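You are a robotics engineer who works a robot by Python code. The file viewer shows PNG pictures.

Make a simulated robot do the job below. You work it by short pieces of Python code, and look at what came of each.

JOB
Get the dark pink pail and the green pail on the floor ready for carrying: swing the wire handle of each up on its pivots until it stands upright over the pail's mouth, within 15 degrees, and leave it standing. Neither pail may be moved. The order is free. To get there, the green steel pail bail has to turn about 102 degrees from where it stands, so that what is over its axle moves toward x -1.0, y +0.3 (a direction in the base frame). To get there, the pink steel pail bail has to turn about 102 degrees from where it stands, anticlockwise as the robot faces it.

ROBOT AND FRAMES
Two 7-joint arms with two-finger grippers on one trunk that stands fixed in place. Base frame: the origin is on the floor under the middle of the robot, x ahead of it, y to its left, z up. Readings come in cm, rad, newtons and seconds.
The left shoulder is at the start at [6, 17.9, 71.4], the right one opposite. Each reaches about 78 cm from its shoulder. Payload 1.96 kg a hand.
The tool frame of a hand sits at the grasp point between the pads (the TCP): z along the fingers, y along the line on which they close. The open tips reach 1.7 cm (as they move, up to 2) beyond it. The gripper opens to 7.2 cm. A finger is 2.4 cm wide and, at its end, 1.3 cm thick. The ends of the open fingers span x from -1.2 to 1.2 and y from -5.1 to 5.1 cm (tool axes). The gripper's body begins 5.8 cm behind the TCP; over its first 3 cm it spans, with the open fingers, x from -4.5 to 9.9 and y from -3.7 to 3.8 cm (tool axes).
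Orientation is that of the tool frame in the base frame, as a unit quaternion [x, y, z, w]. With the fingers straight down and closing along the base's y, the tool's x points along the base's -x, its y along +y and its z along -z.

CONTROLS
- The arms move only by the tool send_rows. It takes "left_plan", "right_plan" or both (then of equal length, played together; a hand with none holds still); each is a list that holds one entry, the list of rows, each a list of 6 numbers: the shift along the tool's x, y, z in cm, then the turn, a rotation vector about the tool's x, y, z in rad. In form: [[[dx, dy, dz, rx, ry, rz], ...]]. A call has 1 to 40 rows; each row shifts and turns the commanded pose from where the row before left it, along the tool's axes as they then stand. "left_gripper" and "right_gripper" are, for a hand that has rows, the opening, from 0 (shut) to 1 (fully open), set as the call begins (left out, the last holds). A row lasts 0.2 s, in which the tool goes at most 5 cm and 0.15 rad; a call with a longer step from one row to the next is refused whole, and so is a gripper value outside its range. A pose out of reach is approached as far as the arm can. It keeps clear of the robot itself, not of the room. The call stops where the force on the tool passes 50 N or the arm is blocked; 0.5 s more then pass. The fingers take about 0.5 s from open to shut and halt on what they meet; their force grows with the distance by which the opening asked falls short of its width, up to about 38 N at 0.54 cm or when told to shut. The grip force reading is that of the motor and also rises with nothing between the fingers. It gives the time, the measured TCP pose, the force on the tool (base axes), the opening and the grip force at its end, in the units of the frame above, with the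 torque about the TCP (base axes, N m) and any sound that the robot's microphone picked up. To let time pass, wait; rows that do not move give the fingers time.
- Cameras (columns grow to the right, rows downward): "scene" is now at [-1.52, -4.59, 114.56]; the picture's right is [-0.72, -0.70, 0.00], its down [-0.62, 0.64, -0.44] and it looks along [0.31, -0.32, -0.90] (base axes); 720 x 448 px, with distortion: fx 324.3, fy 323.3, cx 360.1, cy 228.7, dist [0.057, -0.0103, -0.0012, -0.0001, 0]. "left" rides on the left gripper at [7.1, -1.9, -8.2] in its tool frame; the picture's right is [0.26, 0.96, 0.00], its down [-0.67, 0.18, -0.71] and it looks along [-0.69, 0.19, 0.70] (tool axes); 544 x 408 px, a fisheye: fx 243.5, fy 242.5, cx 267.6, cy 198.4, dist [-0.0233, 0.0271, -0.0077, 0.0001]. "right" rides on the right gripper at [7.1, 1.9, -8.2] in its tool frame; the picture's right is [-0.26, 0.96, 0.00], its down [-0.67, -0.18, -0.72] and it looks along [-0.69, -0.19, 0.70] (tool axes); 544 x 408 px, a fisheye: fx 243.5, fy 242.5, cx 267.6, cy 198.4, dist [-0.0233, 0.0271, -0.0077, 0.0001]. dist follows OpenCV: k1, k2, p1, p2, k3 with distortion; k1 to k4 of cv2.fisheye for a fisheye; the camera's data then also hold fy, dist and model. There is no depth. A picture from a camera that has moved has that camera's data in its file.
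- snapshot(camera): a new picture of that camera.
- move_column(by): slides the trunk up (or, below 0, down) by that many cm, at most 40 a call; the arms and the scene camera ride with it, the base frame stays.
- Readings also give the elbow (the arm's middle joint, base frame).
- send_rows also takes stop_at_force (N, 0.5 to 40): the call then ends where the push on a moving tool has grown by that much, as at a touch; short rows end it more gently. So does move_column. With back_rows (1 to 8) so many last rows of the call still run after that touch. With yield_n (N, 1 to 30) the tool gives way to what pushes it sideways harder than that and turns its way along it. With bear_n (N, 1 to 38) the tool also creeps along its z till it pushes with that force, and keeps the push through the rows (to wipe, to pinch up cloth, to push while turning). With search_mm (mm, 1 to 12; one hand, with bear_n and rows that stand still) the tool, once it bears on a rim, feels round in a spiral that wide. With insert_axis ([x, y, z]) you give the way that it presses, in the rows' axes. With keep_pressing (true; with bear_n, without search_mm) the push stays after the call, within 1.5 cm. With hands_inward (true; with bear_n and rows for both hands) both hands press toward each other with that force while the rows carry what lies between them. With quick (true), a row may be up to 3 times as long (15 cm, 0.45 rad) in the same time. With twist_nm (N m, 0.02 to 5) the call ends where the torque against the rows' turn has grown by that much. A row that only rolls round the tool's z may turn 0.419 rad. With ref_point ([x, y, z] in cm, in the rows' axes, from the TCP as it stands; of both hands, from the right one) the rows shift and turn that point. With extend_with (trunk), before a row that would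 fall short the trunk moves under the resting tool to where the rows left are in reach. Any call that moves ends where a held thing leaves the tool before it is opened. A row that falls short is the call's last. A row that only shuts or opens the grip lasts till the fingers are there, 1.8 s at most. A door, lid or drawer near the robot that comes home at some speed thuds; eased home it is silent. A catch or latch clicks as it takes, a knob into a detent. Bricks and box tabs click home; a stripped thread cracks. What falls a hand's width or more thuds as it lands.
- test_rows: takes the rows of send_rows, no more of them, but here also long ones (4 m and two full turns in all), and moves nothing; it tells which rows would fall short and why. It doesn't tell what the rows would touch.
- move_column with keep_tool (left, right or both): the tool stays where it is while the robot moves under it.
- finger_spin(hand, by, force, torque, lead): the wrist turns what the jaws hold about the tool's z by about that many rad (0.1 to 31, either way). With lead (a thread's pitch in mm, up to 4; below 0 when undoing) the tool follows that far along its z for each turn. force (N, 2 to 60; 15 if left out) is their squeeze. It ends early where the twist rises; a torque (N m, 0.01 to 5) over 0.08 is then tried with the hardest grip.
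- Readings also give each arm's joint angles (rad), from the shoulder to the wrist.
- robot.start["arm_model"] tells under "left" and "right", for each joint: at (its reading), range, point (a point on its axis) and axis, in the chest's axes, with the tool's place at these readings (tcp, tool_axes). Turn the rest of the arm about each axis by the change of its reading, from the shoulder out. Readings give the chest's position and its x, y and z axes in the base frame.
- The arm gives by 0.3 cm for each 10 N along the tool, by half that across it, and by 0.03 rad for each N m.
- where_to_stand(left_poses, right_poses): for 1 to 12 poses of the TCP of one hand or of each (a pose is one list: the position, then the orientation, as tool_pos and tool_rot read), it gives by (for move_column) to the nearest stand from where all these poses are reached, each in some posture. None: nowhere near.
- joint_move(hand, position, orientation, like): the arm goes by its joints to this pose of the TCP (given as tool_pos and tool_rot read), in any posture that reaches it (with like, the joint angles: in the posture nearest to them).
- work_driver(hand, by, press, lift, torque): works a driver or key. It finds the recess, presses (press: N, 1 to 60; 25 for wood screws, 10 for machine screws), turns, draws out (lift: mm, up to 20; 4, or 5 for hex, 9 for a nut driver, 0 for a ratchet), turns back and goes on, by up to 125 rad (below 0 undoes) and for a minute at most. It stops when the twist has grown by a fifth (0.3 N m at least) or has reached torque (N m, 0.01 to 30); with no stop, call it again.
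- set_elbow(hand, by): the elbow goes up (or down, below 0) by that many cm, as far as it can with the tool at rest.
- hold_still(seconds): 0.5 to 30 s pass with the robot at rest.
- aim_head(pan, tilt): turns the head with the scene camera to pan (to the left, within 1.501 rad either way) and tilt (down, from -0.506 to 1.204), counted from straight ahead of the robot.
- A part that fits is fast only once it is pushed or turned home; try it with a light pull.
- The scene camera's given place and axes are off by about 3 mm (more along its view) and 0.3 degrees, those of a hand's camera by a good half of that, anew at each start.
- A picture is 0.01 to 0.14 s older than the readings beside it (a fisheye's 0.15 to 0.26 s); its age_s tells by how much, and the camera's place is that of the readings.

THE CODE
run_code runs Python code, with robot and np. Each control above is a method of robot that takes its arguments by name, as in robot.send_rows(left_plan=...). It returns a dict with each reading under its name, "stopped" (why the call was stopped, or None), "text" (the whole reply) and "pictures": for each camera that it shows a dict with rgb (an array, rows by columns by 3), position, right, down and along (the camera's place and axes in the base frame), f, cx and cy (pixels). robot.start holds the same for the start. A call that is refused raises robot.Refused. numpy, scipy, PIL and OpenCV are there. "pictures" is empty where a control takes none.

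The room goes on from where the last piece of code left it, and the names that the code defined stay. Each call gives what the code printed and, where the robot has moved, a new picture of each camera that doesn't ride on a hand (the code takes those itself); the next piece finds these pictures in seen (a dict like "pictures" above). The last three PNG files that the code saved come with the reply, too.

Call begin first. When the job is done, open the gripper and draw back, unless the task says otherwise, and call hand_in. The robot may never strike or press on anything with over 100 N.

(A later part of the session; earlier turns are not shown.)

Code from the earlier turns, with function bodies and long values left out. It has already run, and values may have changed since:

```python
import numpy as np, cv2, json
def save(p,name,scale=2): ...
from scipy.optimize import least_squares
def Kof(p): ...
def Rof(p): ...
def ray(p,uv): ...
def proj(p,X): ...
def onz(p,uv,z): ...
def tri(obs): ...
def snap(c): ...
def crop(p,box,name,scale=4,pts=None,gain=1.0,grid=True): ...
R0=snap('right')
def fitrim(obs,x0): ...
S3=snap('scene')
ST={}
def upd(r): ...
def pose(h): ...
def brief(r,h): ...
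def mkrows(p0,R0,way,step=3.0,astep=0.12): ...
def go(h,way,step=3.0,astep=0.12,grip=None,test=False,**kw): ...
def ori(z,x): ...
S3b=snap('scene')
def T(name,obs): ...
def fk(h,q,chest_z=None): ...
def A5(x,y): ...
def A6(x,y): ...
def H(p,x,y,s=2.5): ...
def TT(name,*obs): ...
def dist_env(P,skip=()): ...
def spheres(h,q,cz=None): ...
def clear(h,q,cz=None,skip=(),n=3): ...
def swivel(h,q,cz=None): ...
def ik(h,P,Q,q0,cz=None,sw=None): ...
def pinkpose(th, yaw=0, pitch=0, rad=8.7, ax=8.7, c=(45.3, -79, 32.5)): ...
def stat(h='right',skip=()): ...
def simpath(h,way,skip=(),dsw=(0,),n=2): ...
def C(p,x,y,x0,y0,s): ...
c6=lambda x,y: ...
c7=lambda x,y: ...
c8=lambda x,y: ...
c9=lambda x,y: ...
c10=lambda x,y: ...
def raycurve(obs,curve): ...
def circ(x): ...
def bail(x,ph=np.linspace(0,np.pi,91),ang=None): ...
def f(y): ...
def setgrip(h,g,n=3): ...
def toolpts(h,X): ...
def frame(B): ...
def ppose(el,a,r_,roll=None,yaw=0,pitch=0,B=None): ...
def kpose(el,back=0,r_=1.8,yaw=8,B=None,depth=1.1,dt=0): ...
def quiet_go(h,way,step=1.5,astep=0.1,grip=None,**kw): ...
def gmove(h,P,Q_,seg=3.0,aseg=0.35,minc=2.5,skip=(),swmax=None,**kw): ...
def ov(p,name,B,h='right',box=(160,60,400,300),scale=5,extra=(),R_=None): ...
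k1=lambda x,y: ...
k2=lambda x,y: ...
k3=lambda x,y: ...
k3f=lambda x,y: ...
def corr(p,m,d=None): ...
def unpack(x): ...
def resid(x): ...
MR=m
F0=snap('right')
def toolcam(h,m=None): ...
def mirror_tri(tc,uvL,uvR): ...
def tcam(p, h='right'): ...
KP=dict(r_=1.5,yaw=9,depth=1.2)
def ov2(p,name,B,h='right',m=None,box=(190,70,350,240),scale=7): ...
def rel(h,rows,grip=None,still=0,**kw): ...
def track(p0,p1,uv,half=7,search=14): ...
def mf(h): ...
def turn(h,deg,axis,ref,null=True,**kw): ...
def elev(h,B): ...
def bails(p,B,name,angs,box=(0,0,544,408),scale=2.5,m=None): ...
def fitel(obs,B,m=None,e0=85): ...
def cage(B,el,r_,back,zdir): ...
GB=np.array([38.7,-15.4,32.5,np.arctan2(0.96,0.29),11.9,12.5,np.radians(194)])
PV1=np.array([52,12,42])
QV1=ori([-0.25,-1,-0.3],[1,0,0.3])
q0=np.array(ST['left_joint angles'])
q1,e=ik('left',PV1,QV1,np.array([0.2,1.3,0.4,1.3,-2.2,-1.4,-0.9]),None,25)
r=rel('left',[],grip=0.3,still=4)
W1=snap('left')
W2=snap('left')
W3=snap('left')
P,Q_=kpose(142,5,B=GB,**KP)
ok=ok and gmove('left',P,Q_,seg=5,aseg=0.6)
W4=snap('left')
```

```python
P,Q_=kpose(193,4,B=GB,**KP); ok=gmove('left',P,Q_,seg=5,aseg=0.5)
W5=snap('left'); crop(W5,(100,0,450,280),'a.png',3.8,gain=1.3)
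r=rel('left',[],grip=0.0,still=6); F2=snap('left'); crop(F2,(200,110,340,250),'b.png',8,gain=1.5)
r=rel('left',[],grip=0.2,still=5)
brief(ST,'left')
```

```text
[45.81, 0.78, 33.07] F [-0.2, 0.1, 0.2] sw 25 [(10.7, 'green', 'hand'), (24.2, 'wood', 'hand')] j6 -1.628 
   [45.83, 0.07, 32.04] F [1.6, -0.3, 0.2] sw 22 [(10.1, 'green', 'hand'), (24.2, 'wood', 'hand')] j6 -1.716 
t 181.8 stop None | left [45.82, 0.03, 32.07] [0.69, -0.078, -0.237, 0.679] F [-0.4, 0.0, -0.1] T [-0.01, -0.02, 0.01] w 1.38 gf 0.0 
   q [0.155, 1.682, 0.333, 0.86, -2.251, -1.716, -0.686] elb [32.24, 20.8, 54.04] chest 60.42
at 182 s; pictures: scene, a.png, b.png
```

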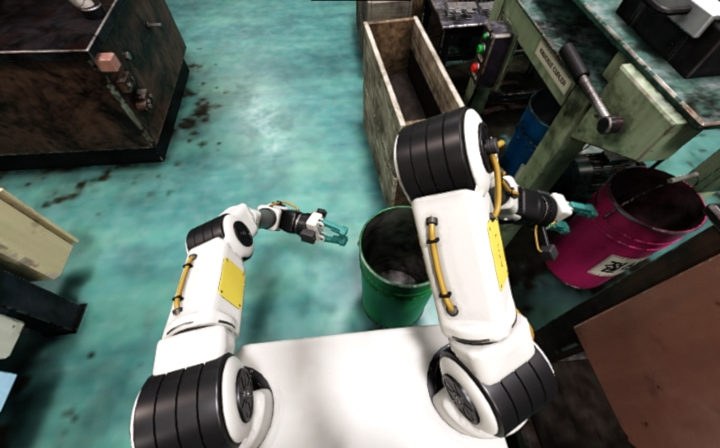

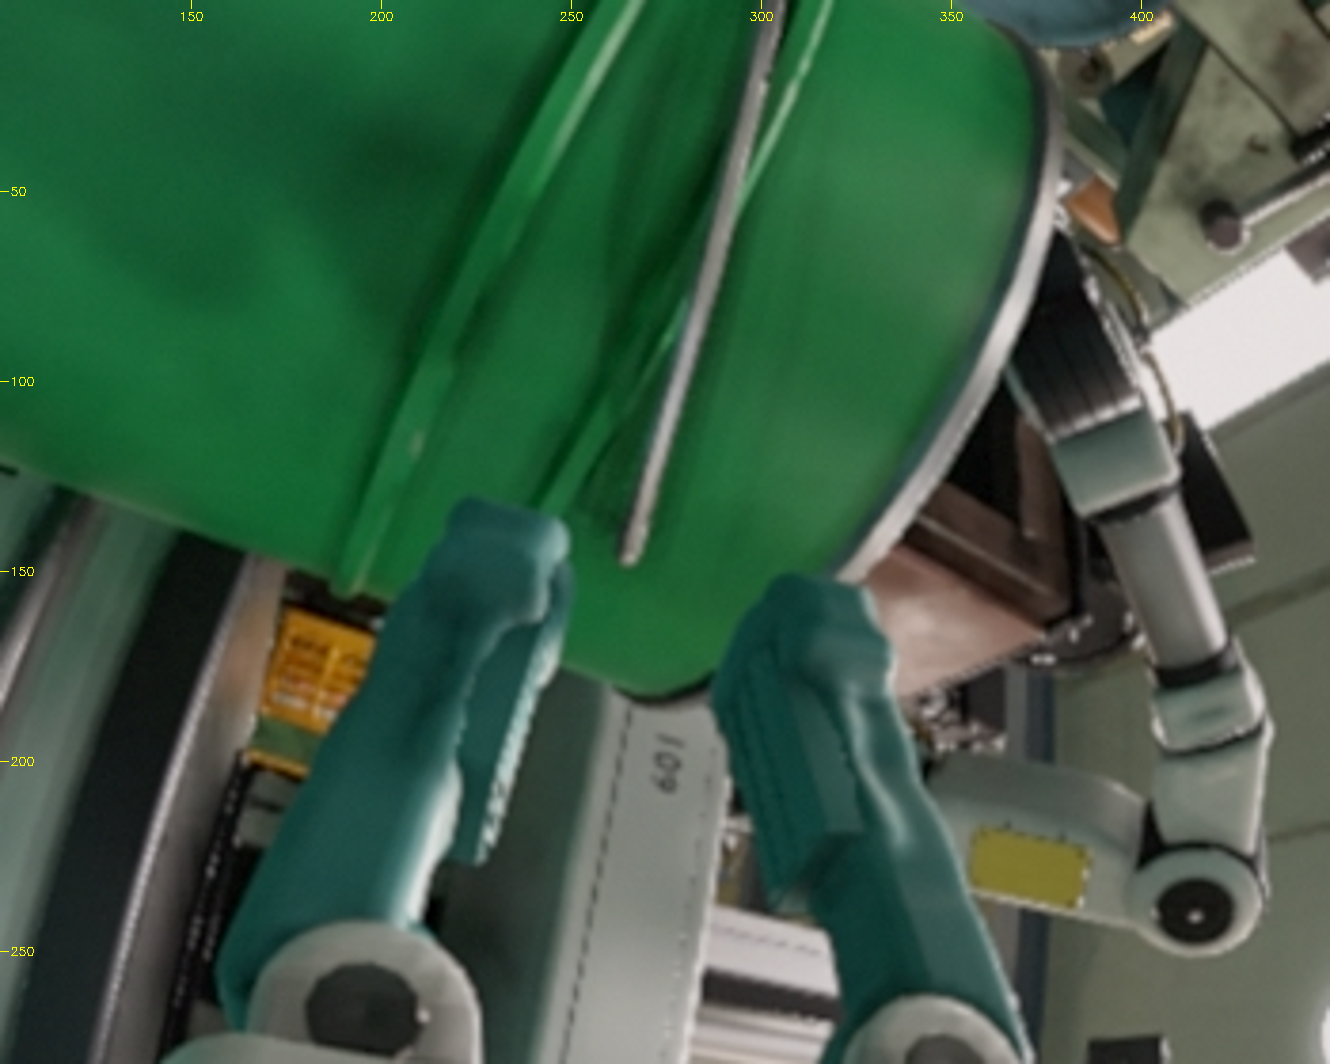

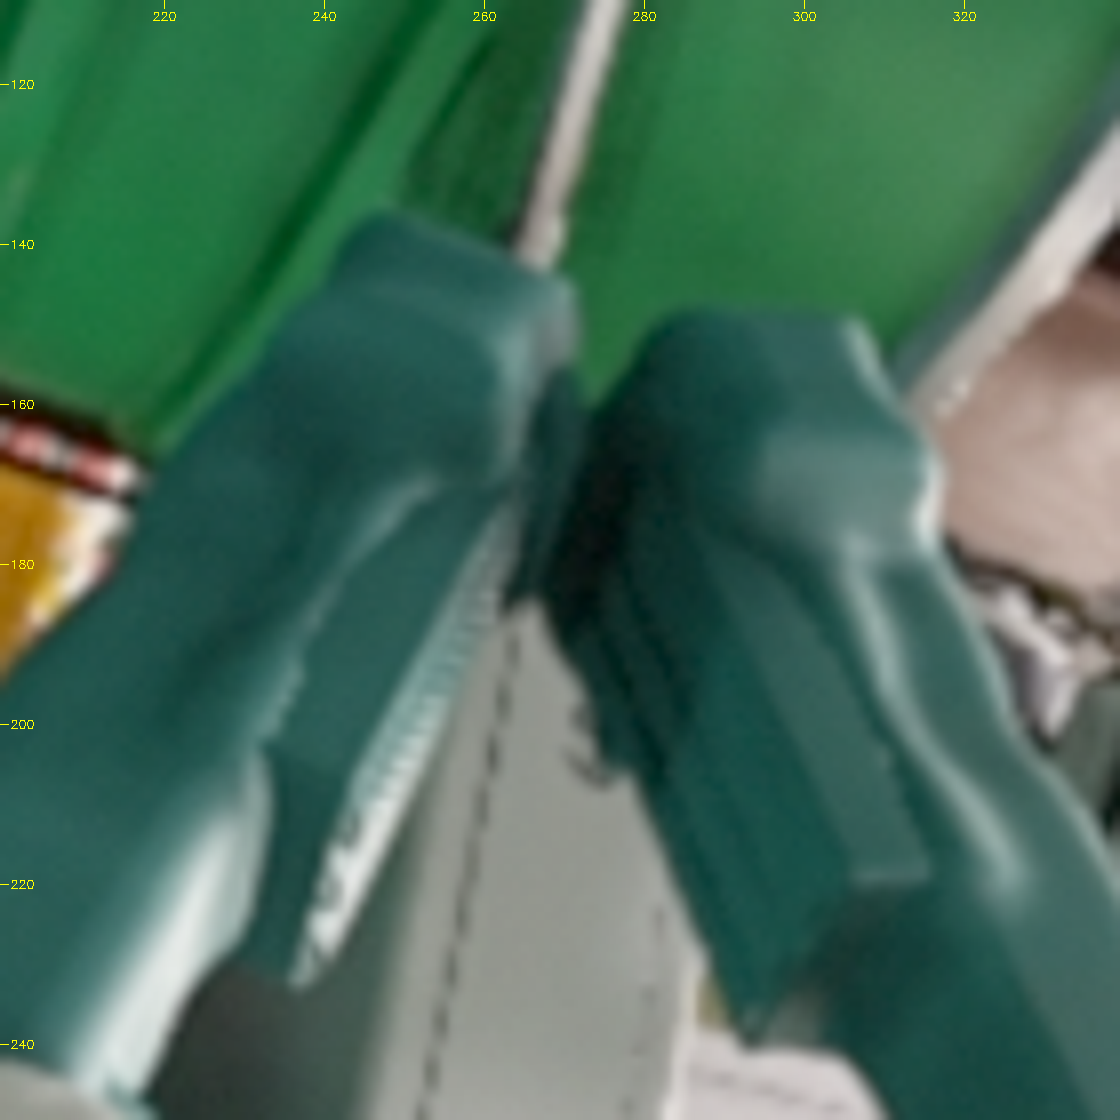

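```python
w1=lambda x,y:C(W1,x,y,0,0,2.5)
w2,w3,w4,w5=[(lambda p:(lambda x,y:C(p,x,y,100,0,3.8)))(p) for p in (W2,W3,W4,W5)]
views=[W1,W2,W3,W4,W5]
pvobs=[w1(589,276),w3(612,527),w4(624,522),w5(630,557)]
stobs=[w3(612,508)]
gnobs=[w1(598,39),w2(170,406),w3(175,336)]
gfobs=[w1(638,39)]
wire2=[w1(*a) for a in[(588,70),(575,130),(576,200),(582,245)]]+[w2(*a) for a in[(188,445),(210,515),(280,580),(360,625)]]+[w3(*a) for a in[(205,375),(235,428),(330,480),(430,508),(580,527)]]+[w4(*a) for a in[(305,50),(340,160),(420,285),(510,400),(580,483)]]+[w5(*a) for a in[(768,30),(735,180),(690,340),(650,490)]]
rim2=[w1(*a) for a in[(715,85),(688,180),(673,280),(674,360)]]+[w2(*a) for a in[(252,250),(290,350),(400,450),(620,556),(740,580)]]+[w3(*a) for a in[(260,150),(380,222),(560,293),(760,357),(940,386)]]+[w4(*a) for a in[(685,30),(760,200),(830,400),(880,560)]]+[w5(*a) for a in[(1047,130),(1015,290),(950,430),(870,550)]]
rimfar2=[w1(*a) for a in[(753,130),(745,240),(715,345)]]+[w2(*a) for a in[(400,133),(600,165),(780,270),(885,395)]]+[w3(*a) for a in[(450,30),(650,55),(850,135),(1000,245)]]
tcR=corr(tcam(F0),MR)
def onplane(tc,uv,z):
    d=ray(tc,uv)[0]; return tc['position']+d*(z-tc['position'][2])/d[2]
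FA=onplane(tcR,(263,151),1.35); FB=onplane(tcR,(269.5,173),1.35); print(FA,FB); FA[1]=FB[1]=0
tcL0=tcam(F2,'left')
def resid2(x):
    m,d,y=unpack(x); tc=corr(tcL0,m)
    return np.r_[resid(x),(proj(tc,[FA,FB])-np.array([(272.5,160),(265.5,183.5)])).ravel()/1.5,(y[5]-np.arctan2(.96,.29))/0.05]
x0=np.r_[np.zeros(6+6*len(views)),38.7,-15.4,36.5,11.0,32.5,1.277,11.8,12.4,np.radians(193),11,12.5,3.6]
s=least_squares(resid2,x0,loss='soft_l1'); m,d,y=unpack(s.x)
print('mount',m[:3],np.degrees(m[3:])); print(np.c_[d[:,:3],np.degrees(d[:,3:])]); print('cx,cy,rimz,rimr,pz,az,a,b,el,wall,gr,gl',y,np.degrees(y[[5,8]]),np.std(s.fun),s.fun[-5:])
cov=np.linalg.inv(s.jac.T@s.jac); print(np.sqrt(np.diag(cov))[-12:])
ML=m; GB=np.array([y[0],y[1],y[4],y[5],y[6],y[7],y[8]]); GRIM=y[[0,1,2,3]]; print('pivot',bail(GB,0))
crop(corr(W5,ML),(100,0,450,280),'a.png',3.8,gain=1.3,pts=[circ(GRIM),bail(GB)]); crop(corr(W2,ML),(100,0,450,280),'b.png',3.8,gain=1.3,pts=[circ(GRIM),bail(GB)]); crop(corr(R0,MR),(290,0,480,170),'c.png',5,pts=[circ(GRIM),bail(GB)])
```

```text
[ 0.49 -0.11  1.35] [-0.94 -0.17  1.35]
mount [-0.15 -0.23 -0.1 ] [ 0.02 -0.02  0.02]
[[ 0.02  0.    0.   -0.    0.05 -0.01]
 [-0.07  0.13  0.01 -0.17 -0.09 -0.08]
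 [ 0.02 -0.28 -0.17  0.19  0.06  0.01]
 [-0.   -0.    0.08 -0.04 -0.05  0.09]
 [-0.03 -0.01 -0.03  0.03 -0.01 -0.  ]]
cx,cy,rimz,rimr,pz,az,a,b,el,wall,gr,gl [ 38.91 -15.4   36.62  10.81  32.56   1.28  11.56  12.22   3.4   10.93  12.51   3.27] [ 73.31 194.7 ] 0.7538558335582705 [ 0.24  0.56 -0.1  -1.11  0.04]
[0.15 0.27 0.09 0.17 0.08 0.01 0.2  0.18 0.01 0.23 0.17 0.19]
pivot [[42.23 -4.33 32.56]]
at 182 s; pictures: a.png, b.png, c.png
```

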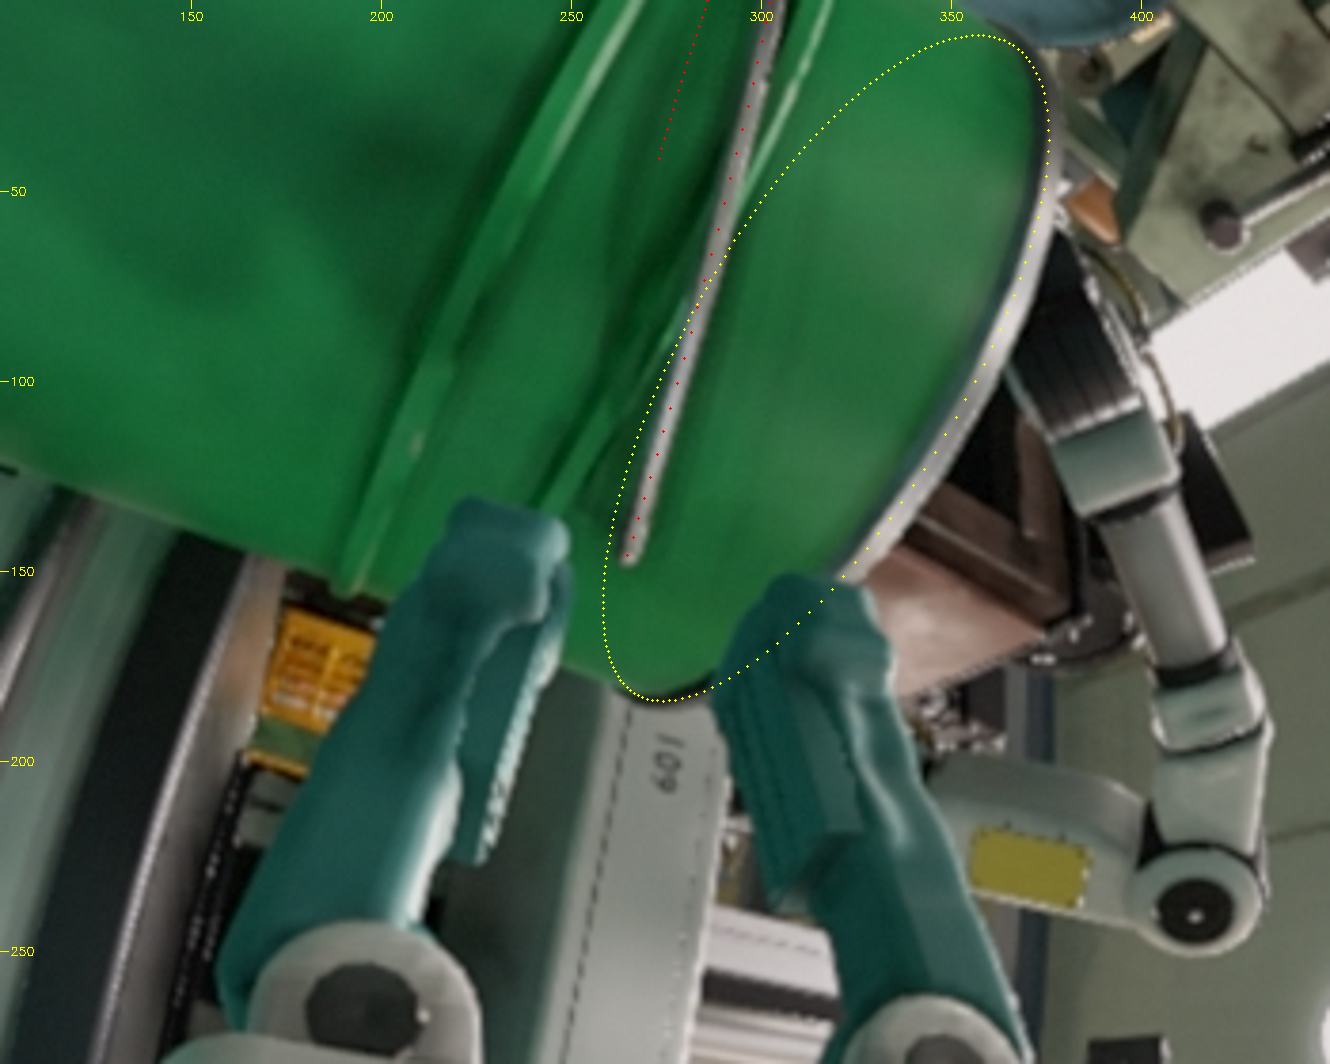

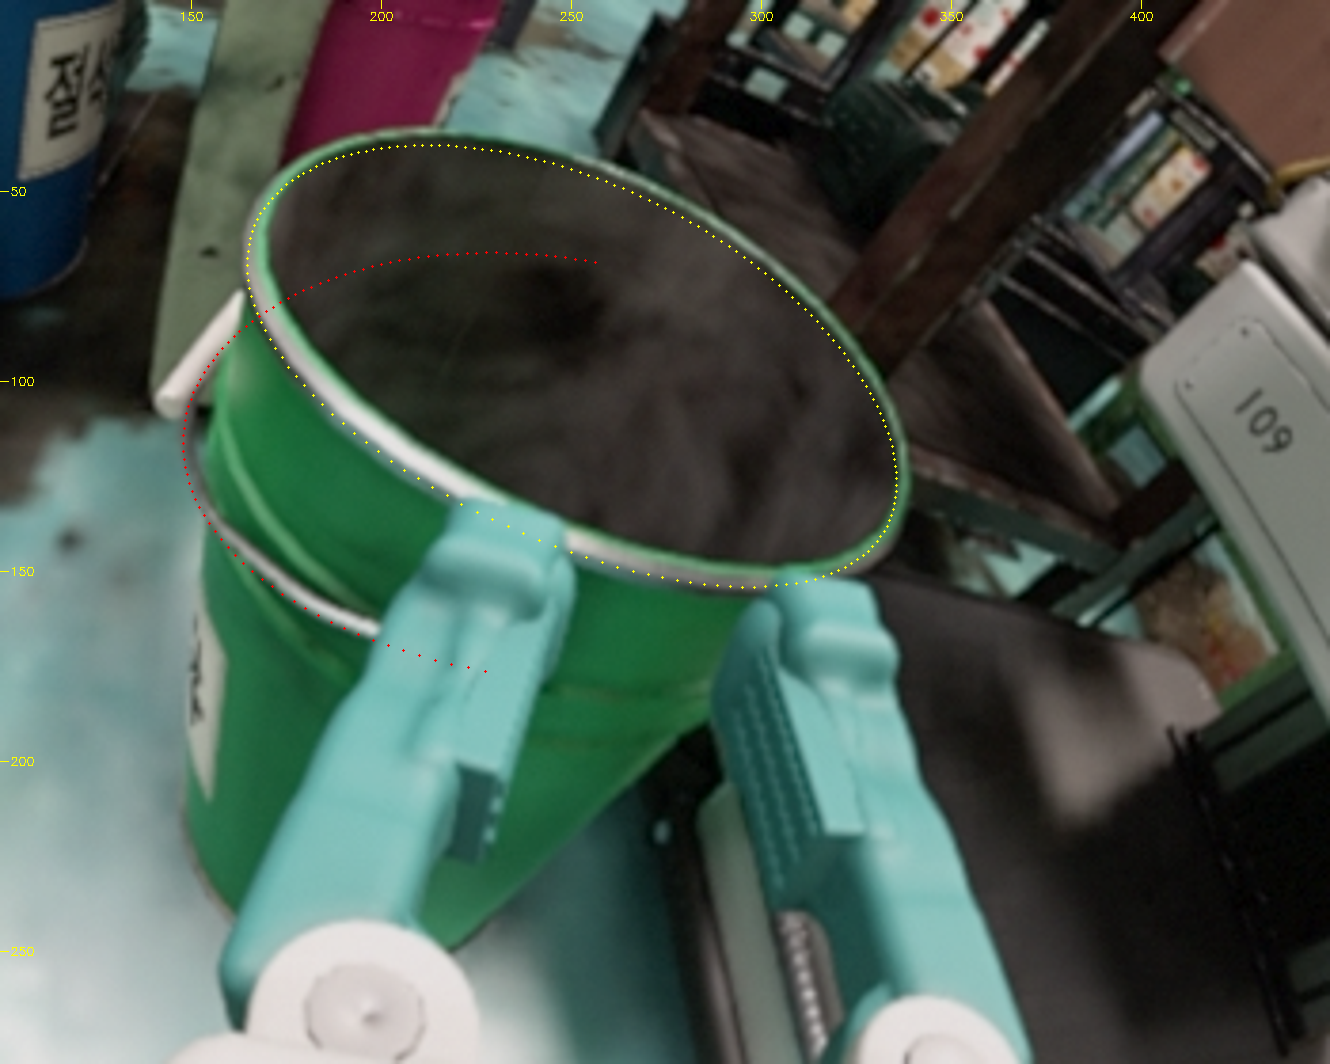

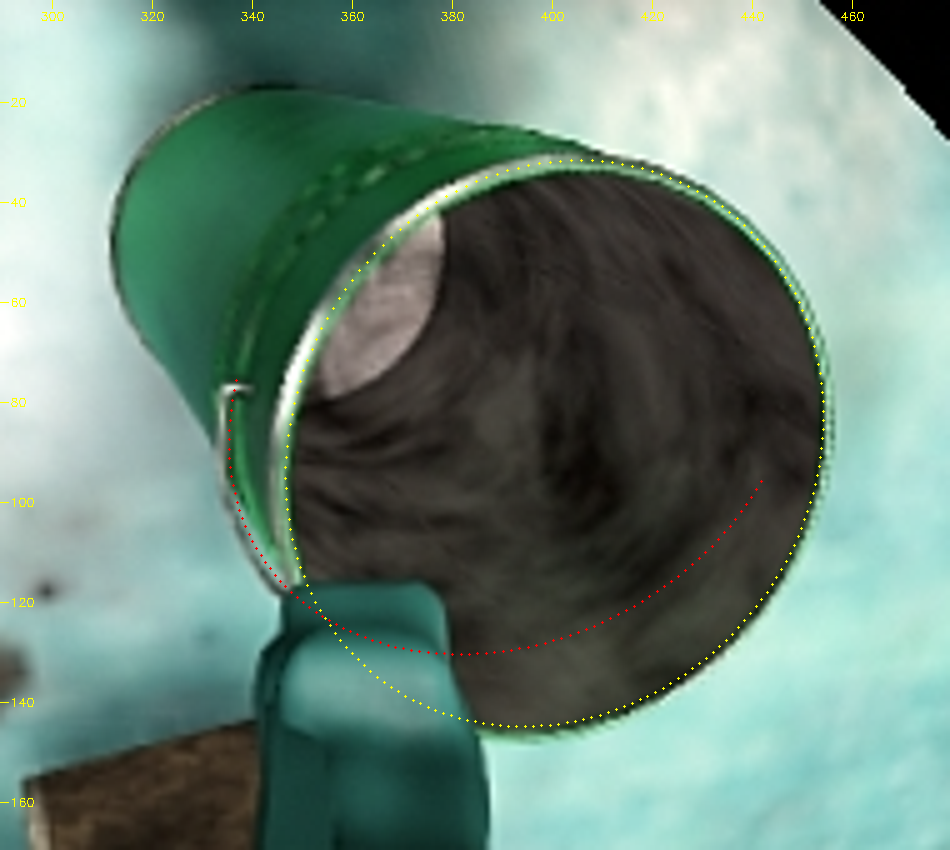

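```python
c_,AXG,SDG=frame(GB); ELG=194.3
KG=dict(r_=1.35,yaw=7,depth=1.2)
P,Q_=kpose(ELG,0.8,B=GB,**KG); ok=gmove('left',P,Q_,seg=1.8)
r=rel('left',[],still=4); print(mf('left'))
W6=snap('left'); ov2(W6,'a.png',GB,h='left',m=ML)
P,R=pose('left'); print('pivot in tool',R.inv().apply(bail(GB,0)[0]-P))
```

```text
[45.02, -1.27, 32.17] F [-1.2, -0.1, -0.1] sw 23 [(8.4, 'green', 'hand'), (23.7, 'wood', 'hand')] j6 -1.648 
   [44.3, -2.94, 32.08] F [-0.5, 0.1, -0.6] sw 24 [(6.6, 'green', 'hand'), (23.0, 'wood', 'hand')] j6 -1.59 
[ 0.18 -0.05  0.09]
pivot in tool [-1.37  0.08  2.1 ]
at 185 s; pictures: scene, a.png
```

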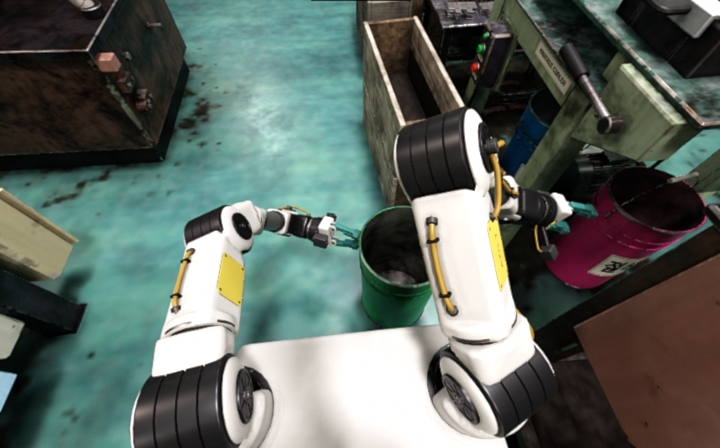

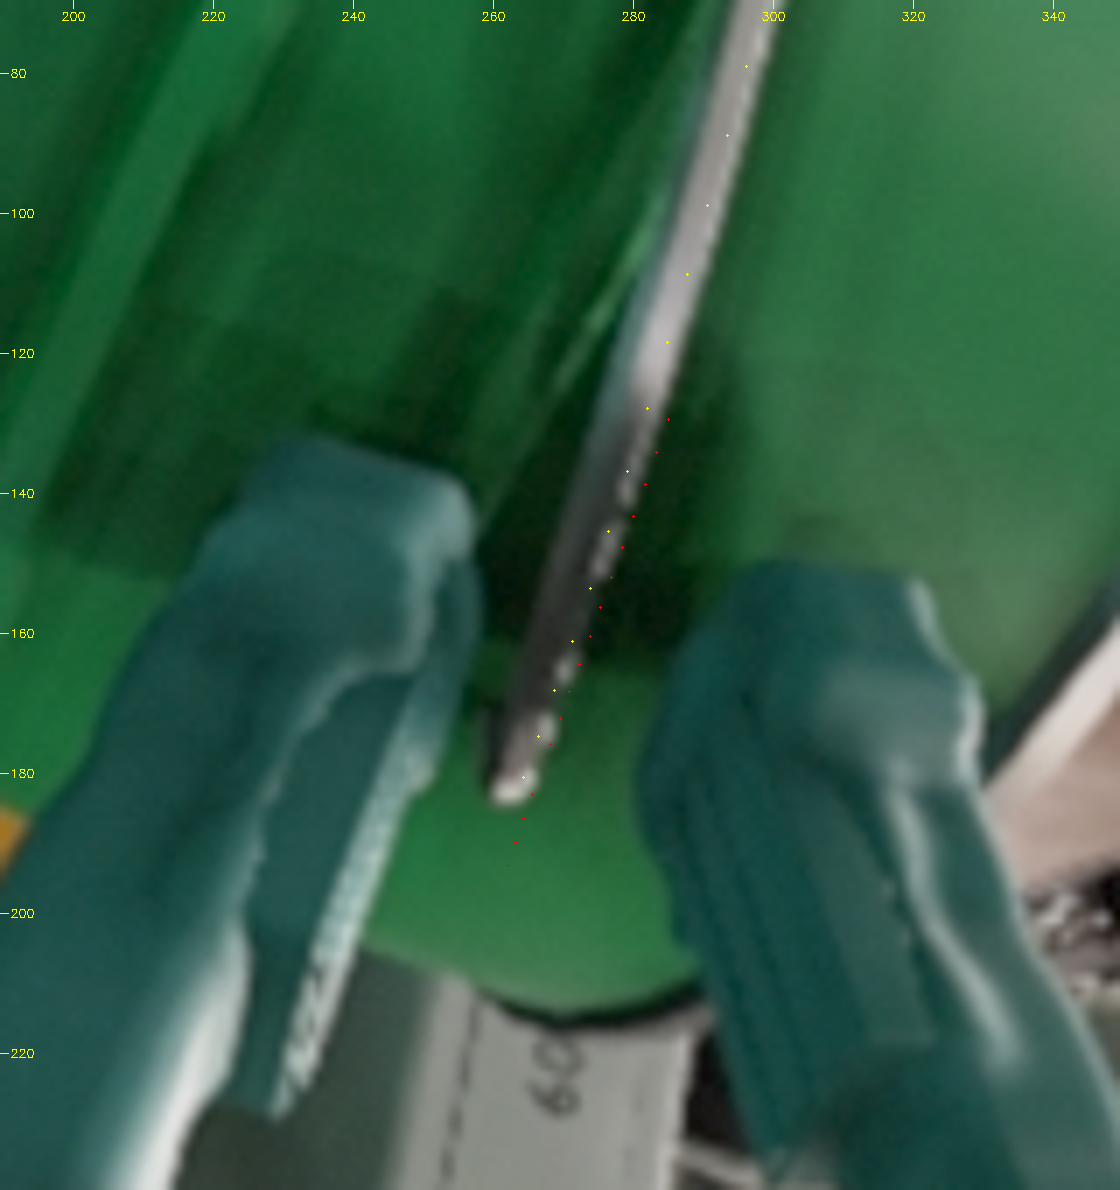

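```python
prev=W6; uv=np.array([262.7,181.0])
steps=[[0,-0.13,0.35],[0,0,0.25]]+[[0,0,0.13]]*7
for i,s_ in enumerate(steps):
    r=rel('left',[s_+[0,0,0]],still=6); p=snap('left')
    uv2,sc=track(prev,p,uv,5,8); prev=p; dv=uv2[1]-uv[1]; uv=uv2
    Ft=pose('left')[1].inv().apply(mf('left'))
    print(i,r['left_tool_pos'],'Ft',Ft,'uv',uv,sc,'dv',dv)
    if Ft[2]<-0.8 or np.linalg.norm(Ft)>2 or (dv<0.3 and i>2 and uv[1]>193): break
ov2(p,'a.png',GB,h='left',m=ML)
```

```text
0 [44.08, -3.34, 31.84] Ft [-0.04 -0.12  0.07] uv [266.45 186.  ] 0.97 dv 5.0
1 [44.01, -3.48, 31.97] Ft [-0.15  0.04  0.34] uv [265.2  188.25] 0.96 dv 2.25
2 [43.8, -3.67, 32.03] Ft [ 0.22 -0.    0.18] uv [265.45 190.  ] 0.97 dv 1.75
3 [43.83, -3.74, 31.94] Ft [ 0.13 -0.05 -0.07] uv [267.2  191.75] 0.94 dv 1.75
4 [43.85, -3.86, 31.94] Ft [ 0.08  0.15 -0.4 ] uv [267.2 193. ] 0.99 dv 1.25
5 [43.76, -3.79, 32.09] Ft [ 0.76 -0.86 -2.77] uv [265.95 192.75] 0.99 dv -0.25
at 194 s; pictures: scene, a.png
```

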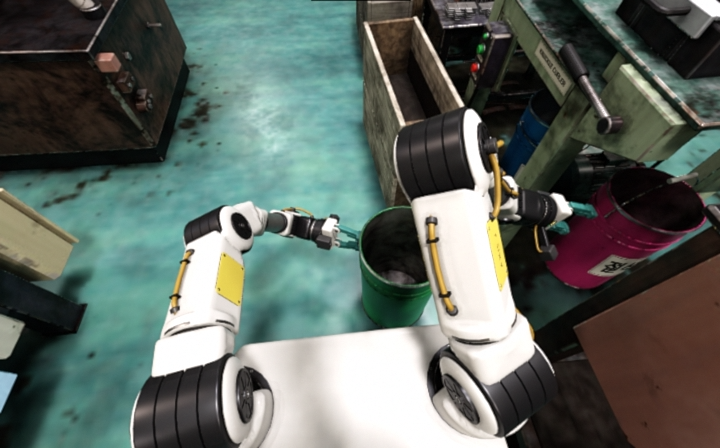

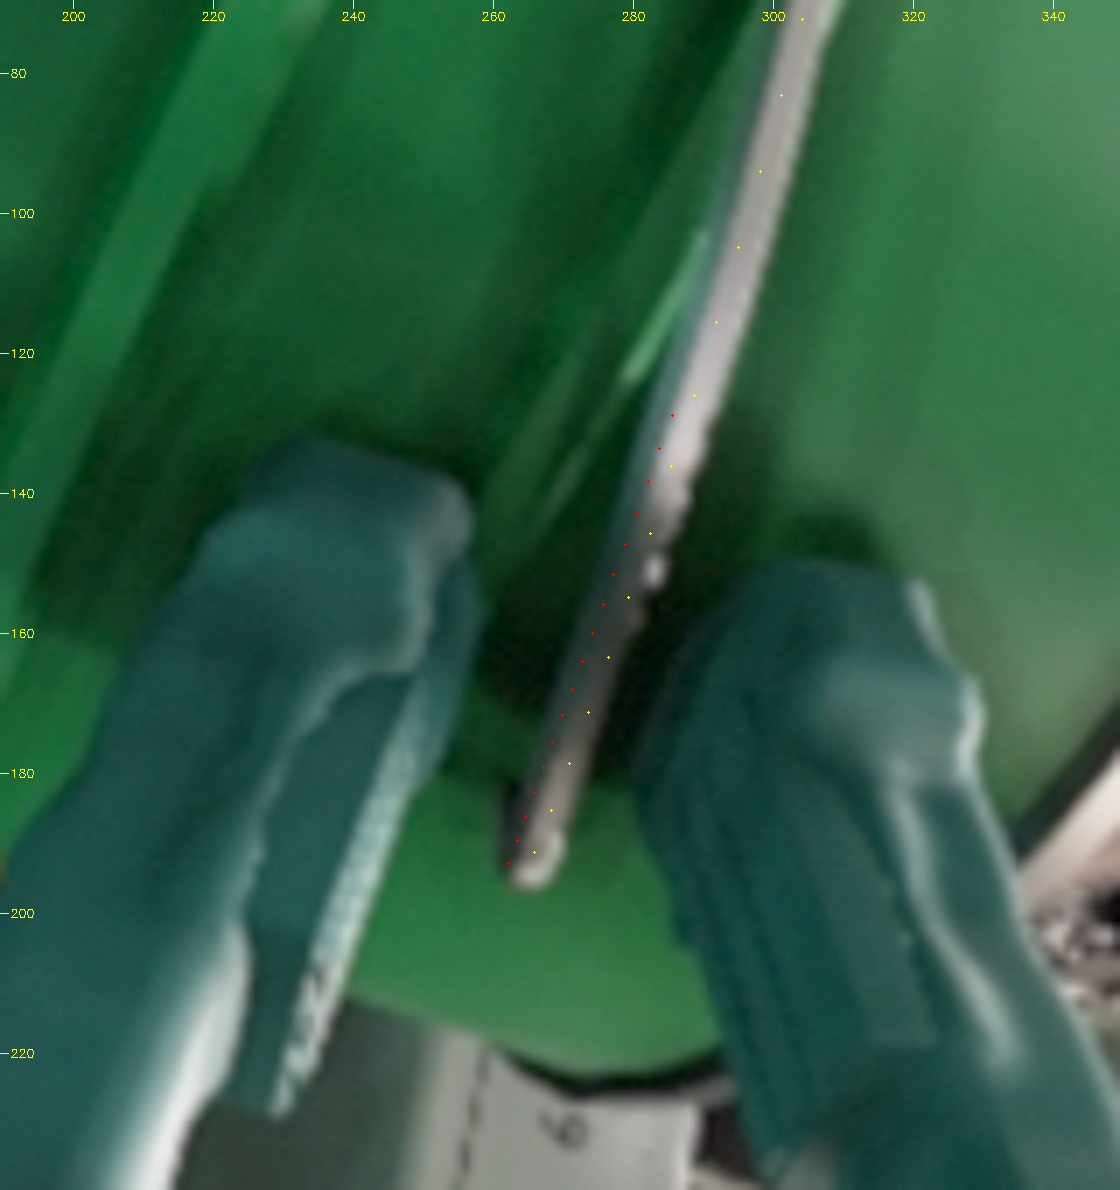

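```python
r=rel('left',[[0,0.1,-0.2,0,0,0]],still=6); p=snap('left'); print(pose('left')[1].inv().apply(mf('left')),track(prev,p,uv,5,8))
r=rel('left',[],grip=0.0,still=8); r=rel('left',[],still=4); brief(r,'left'); print('Ft',pose('left')[1].inv().apply(mf('left')))
H0=snap('left'); crop(H0,(190,70,350,240),'a.png',6,gain=1.5)
REFG=np.array([-1.25,0,1.05]); P,R=pose('left'); print('ref0',P+R.apply(REFG))
def turn2(h,deg,axis,ref,**kw):
    P,R=pose(h); a=R.inv().apply(axis); n=max(1,int(np.ceil(abs(deg)/3.0)))
    Ft=R.inv().apply(mf(h)); sh=np.clip(Ft*np.array([0.010,0.010,0.012]),-0.08,0.08)
    if -4<Ft[2]<0: sh[2]=0
    r=rel(h,[np.r_[sh/n,a*np.radians(deg)/n] for i in range(n)],still=4,ref_point=[float(v) for v in ref],**kw)
    P,R=pose(h); q=ST[h+'_joint angles']; F=np.array(r.get(h+'_mean force',r[h+'_contact_force']))
    print('el',round(elev(h,GB)%360,1),'ref',P+R.apply(ref),'Ft',R.inv().apply(F),'Tax',round(float(np.array(r[h+'_wrist_torque'])@axis),2),'w',r[h+'_gripper_width'],'j567',q[4:],r['stopped'] or '')
    return r,F
if r['left_gripper_width']>0.2 and np.linalg.norm(mf('left'))<7:
    for i in range(2):
        r,F=turn2('left',-8,AXG,REFG,twist_nm=0.6)
        if r['stopped'] or np.linalg.norm(F)>6: break
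H1=snap('left'); crop(H1,(0,0,544,408),'b.png',2,gain=1.3)
```

```text
[ 0.17 -0.1  -0.02] (array([262.95, 192.  ]), 0.93)
t 198.1 stop None | left [43.92, -3.81, 32.1] [0.693, -0.056, -0.23, 0.681] F [-0.3, 0.0, -0.2] T [0.06, -0.01, 0.01] w 0.38 gf 34.9 
   q [0.145, 1.616, 0.384, 1.058, -2.227, -1.557, -0.735] elb [32.87, 20.33, 56.39] chest 60.49
Ft [-0.75 -0.2   0.31]
ref0 [42.4  -4.29 32.44]
el 186.4 ref [42.27 -4.29 32.6 ] Ft [ 2.05 -0.91 -0.69] Tax 0.02 w 0.38 j567 [-2.241, -1.536, -0.869] 
el 178.4 ref [42.34 -4.11 32.55] Ft [-1.67  5.31 -0.43] Tax 0.16 w 0.38 j567 [-2.26, -1.524, -0.998]
at 201 s; pictures: scene, a.png, b.png
```

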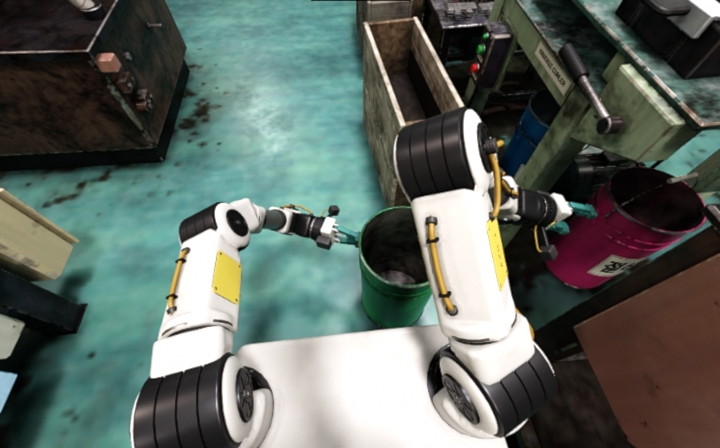

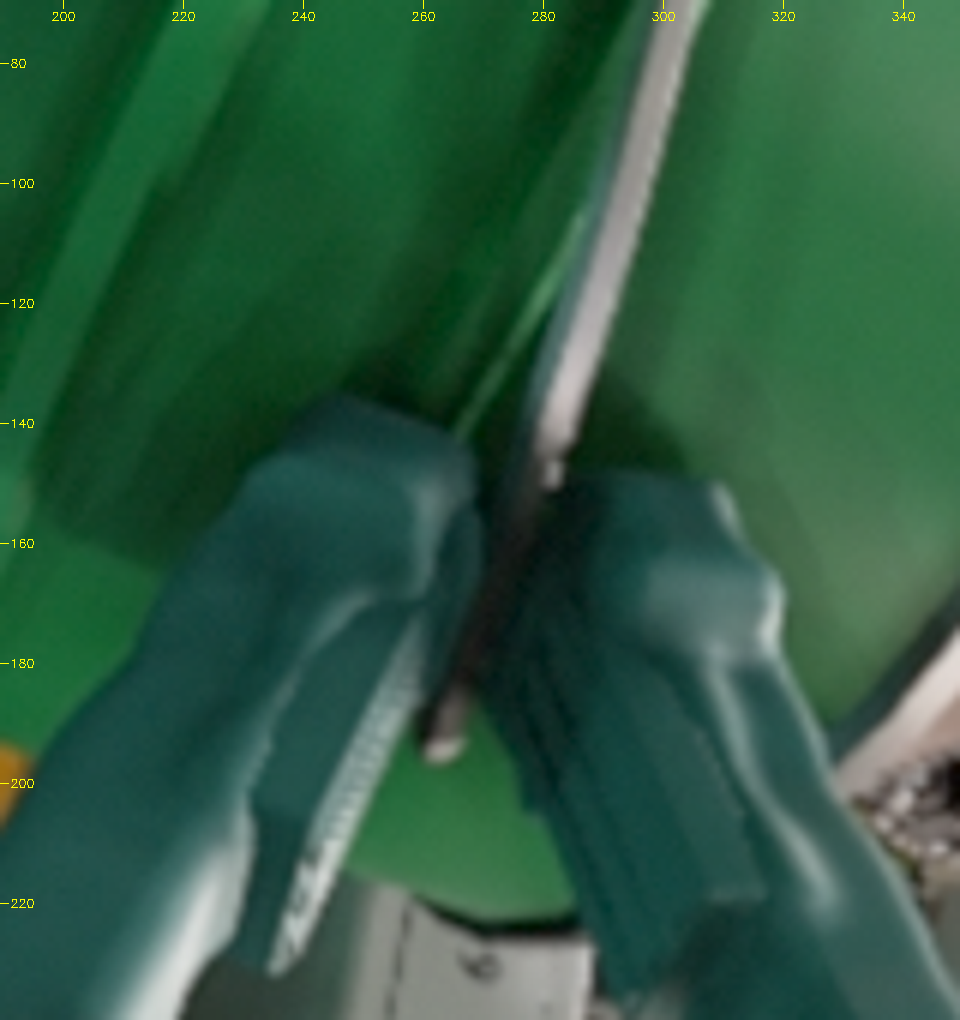

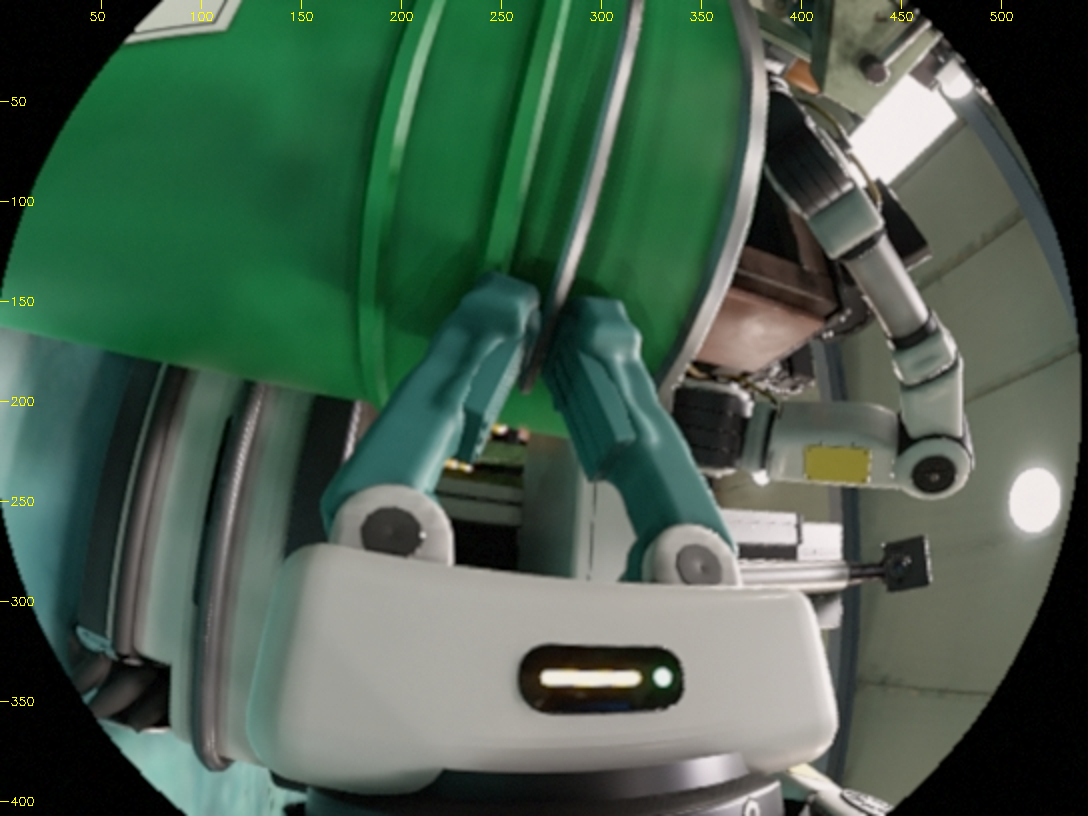

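```python
REFG=np.array([-1.35,0,1.05])
for i in range(6):
    r,F=turn2('left',-8,AXG,REFG,twist_nm=0.6)
    if r['stopped'] or np.linalg.norm(F)>7 or r['left_gripper_width']<0.2: break
H2=snap('left'); crop(H2,(0,0,544,408),'b.png',2,gain=1.3)
```

```text
el 170.4 ref [42.22 -4.19 32.63] Ft [ 1.56  2.44 -1.09] Tax 0.09 w 0.38 j567 [-2.276, -1.496, -1.136] 
el 162.3 ref [42.23 -4.19 32.67] Ft [ 0.43  9.38 -0.91] Tax 0.2 w 0.38 j567 [-2.292, -1.477, -1.272]
at 204 s; pictures: scene, b.png
```

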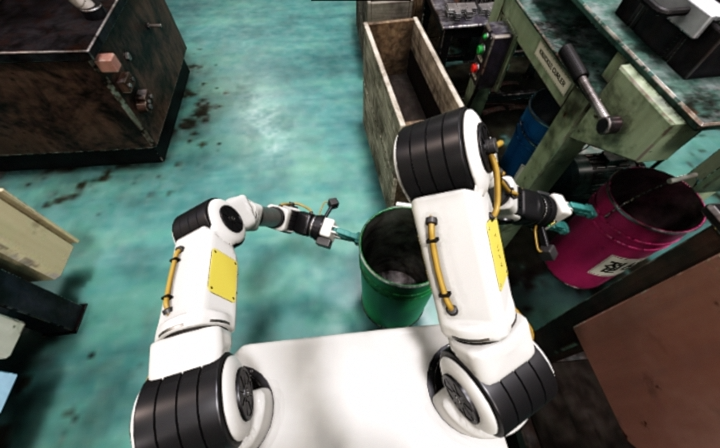

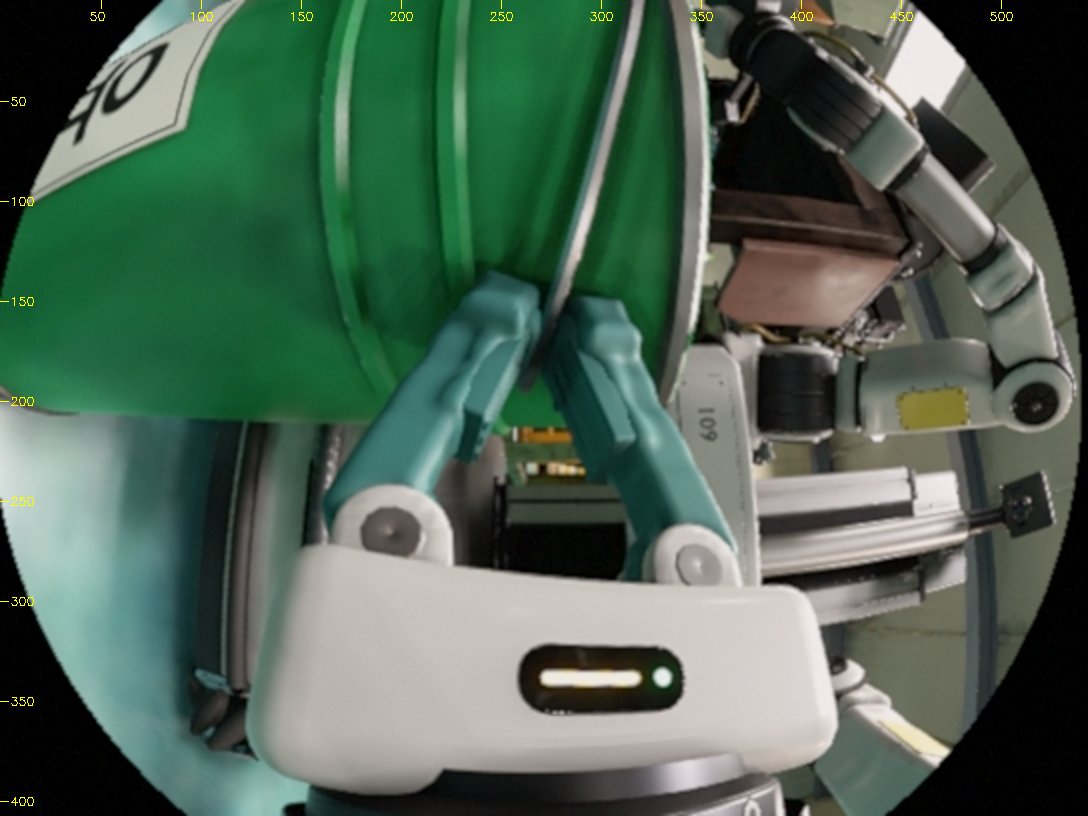

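```python
def ease(h,thr=2.5,n=4):
    for k in range(n):
        Ft=pose(h)[1].inv().apply(mf(h))
        if np.linalg.norm(Ft[:2])<thr: break
        sh=np.clip(Ft*np.array([0.009,0.009,0]),-0.1,0.1); rel(h,[np.r_[sh,0,0,0]],still=4)
        print('     eased ->',pose(h)[1].inv().apply(mf(h)))
ease('left')
REFG=np.array([-1.45,0,1.05])
for i in range(5):
    r,F=turn2('left',-7,AXG,REFG,twist_nm=0.6)
    if r['stopped'] or np.linalg.norm(F)>10 or r['left_gripper_width']<0.2: break
    ease('left')
H3=snap('left'); crop(H3,(0,0,544,408),'b.png',2,gain=1.3)
```

```text
eased -> [ 0.47  4.59 -0.84]
     eased -> [ 0.96  4.13 -0.83]
     eased -> [ 1.01  4.41 -0.76]
     eased -> [-1.3   0.23 -0.4 ]
el 155.2 ref [42.14 -4.29 32.59] Ft [-1.41 -1.22 -0.34] Tax 0.03 w 0.38 j567 [-2.328, -1.431, -1.384] 
el 148.2 ref [42.15 -4.15 32.63] Ft [-1.22 -3.41  0.08] Tax -0.02 w 0.38 j567 [-2.339, -1.398, -1.51] 
     eased -> [-2.01 -0.11 -0.25]
el 141.3 ref [42.15 -4.28 32.66] Ft [ 2.45  1.2  -0.94] Tax 0.0 w 0.38 j567 [-2.351, -1.374, -1.628] 
     eased -> [ 2.25  0.69 -0.6 ]
el 134.5 ref [42.17 -4.23 32.61] Ft [ 1.75 -0.45 -1.12] Tax 0.18 w 0.38 j567 [-2.36, -1.347, -1.749] 
el 127.3 ref [42.1  -4.09 32.7 ] Ft [ 1.44 -0.08 -1.11] Tax 0.1 w 0.38 j567 [-2.372, -1.318, -1.871]
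at 218 s; pictures: scene, b.png
```

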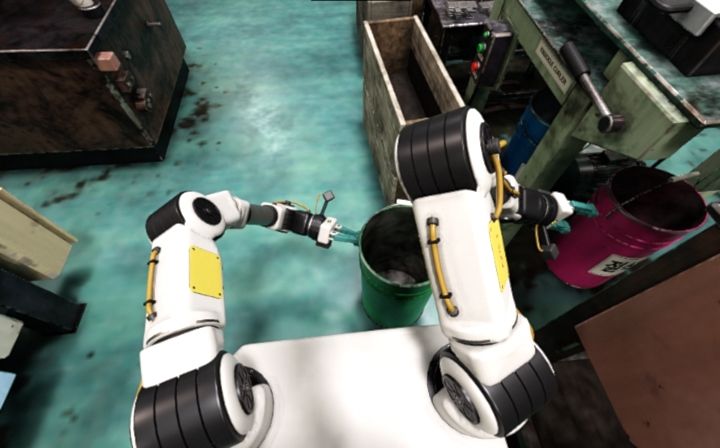

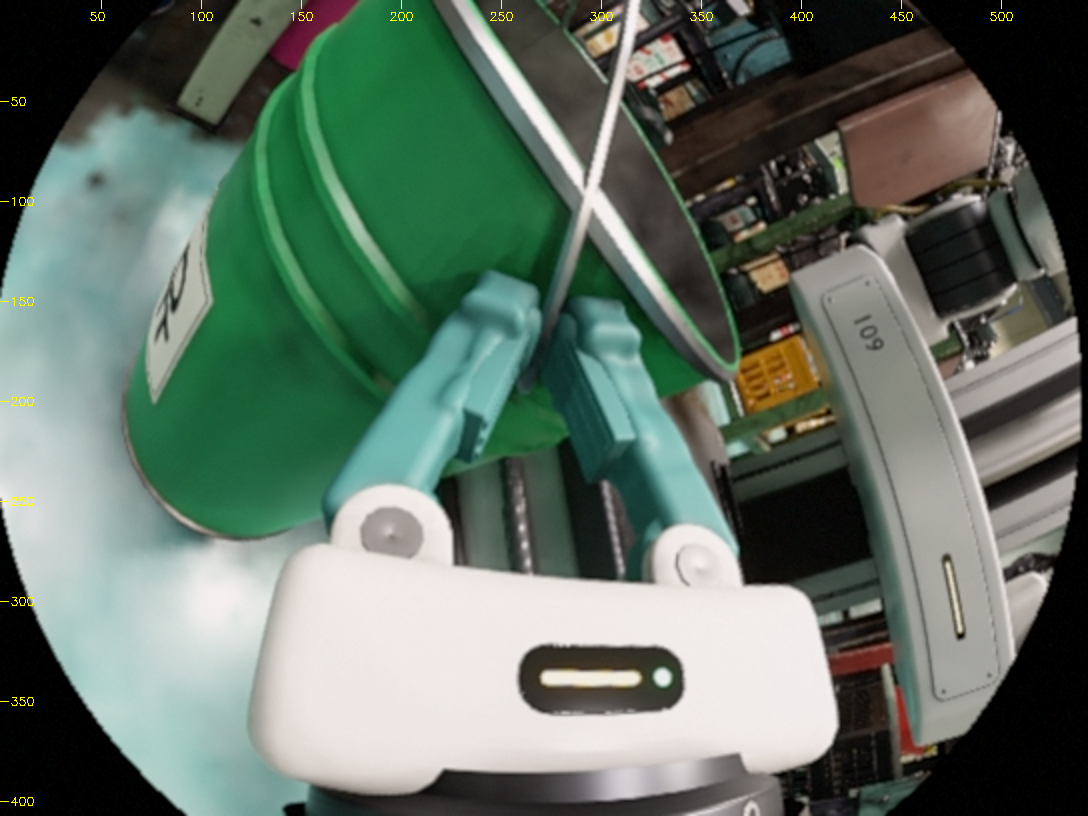

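```python
for i in range(7):
    e=elev('left',GB)%360
    if e<91: break
    r,F=turn2('left',-min(7,e-90),AXG,REFG,twist_nm=0.6)
    if r['stopped'] or np.linalg.norm(F)>10 or r['left_gripper_width']<0.2: break
    ease('left')
H4=snap('left'); bails(H4,GB,'b.png',[90],m=ML)
```

```text
el 120.3 ref [42.13 -4.19 32.66] Ft [ 1.36  2.13 -4.1 ] Tax 0.19 w 0.36 j567 [-2.384, -1.292, -1.997] 
     eased -> [ 2.37  3.31 -4.1 ]
     eased -> [ 3.55  0.52 -4.25]
     eased -> [ 0.3   0.5  -3.64]
el 113.2 ref [42.19 -4.05 32.88] Ft [-1.21 -0.82 -3.18] Tax 0.04 w 0.32 j567 [-2.395, -1.257, -2.119] 
el 106.1 ref [42.23 -4.12 32.74] Ft [-0.73  0.05 -3.81] Tax 0.01 w 0.32 j567 [-2.403, -1.223, -2.246] 
el 99.2 ref [42.07 -4.22 32.82] Ft [ 0.34  0.15 -0.02] Tax 0.04 w 0.0 j567 [-2.424, -1.196, -2.365] stopped in row 5 (left hand): the held thing left the tool; the commanded pose is now the measured one
at 227 s; pictures: scene, b.png
```

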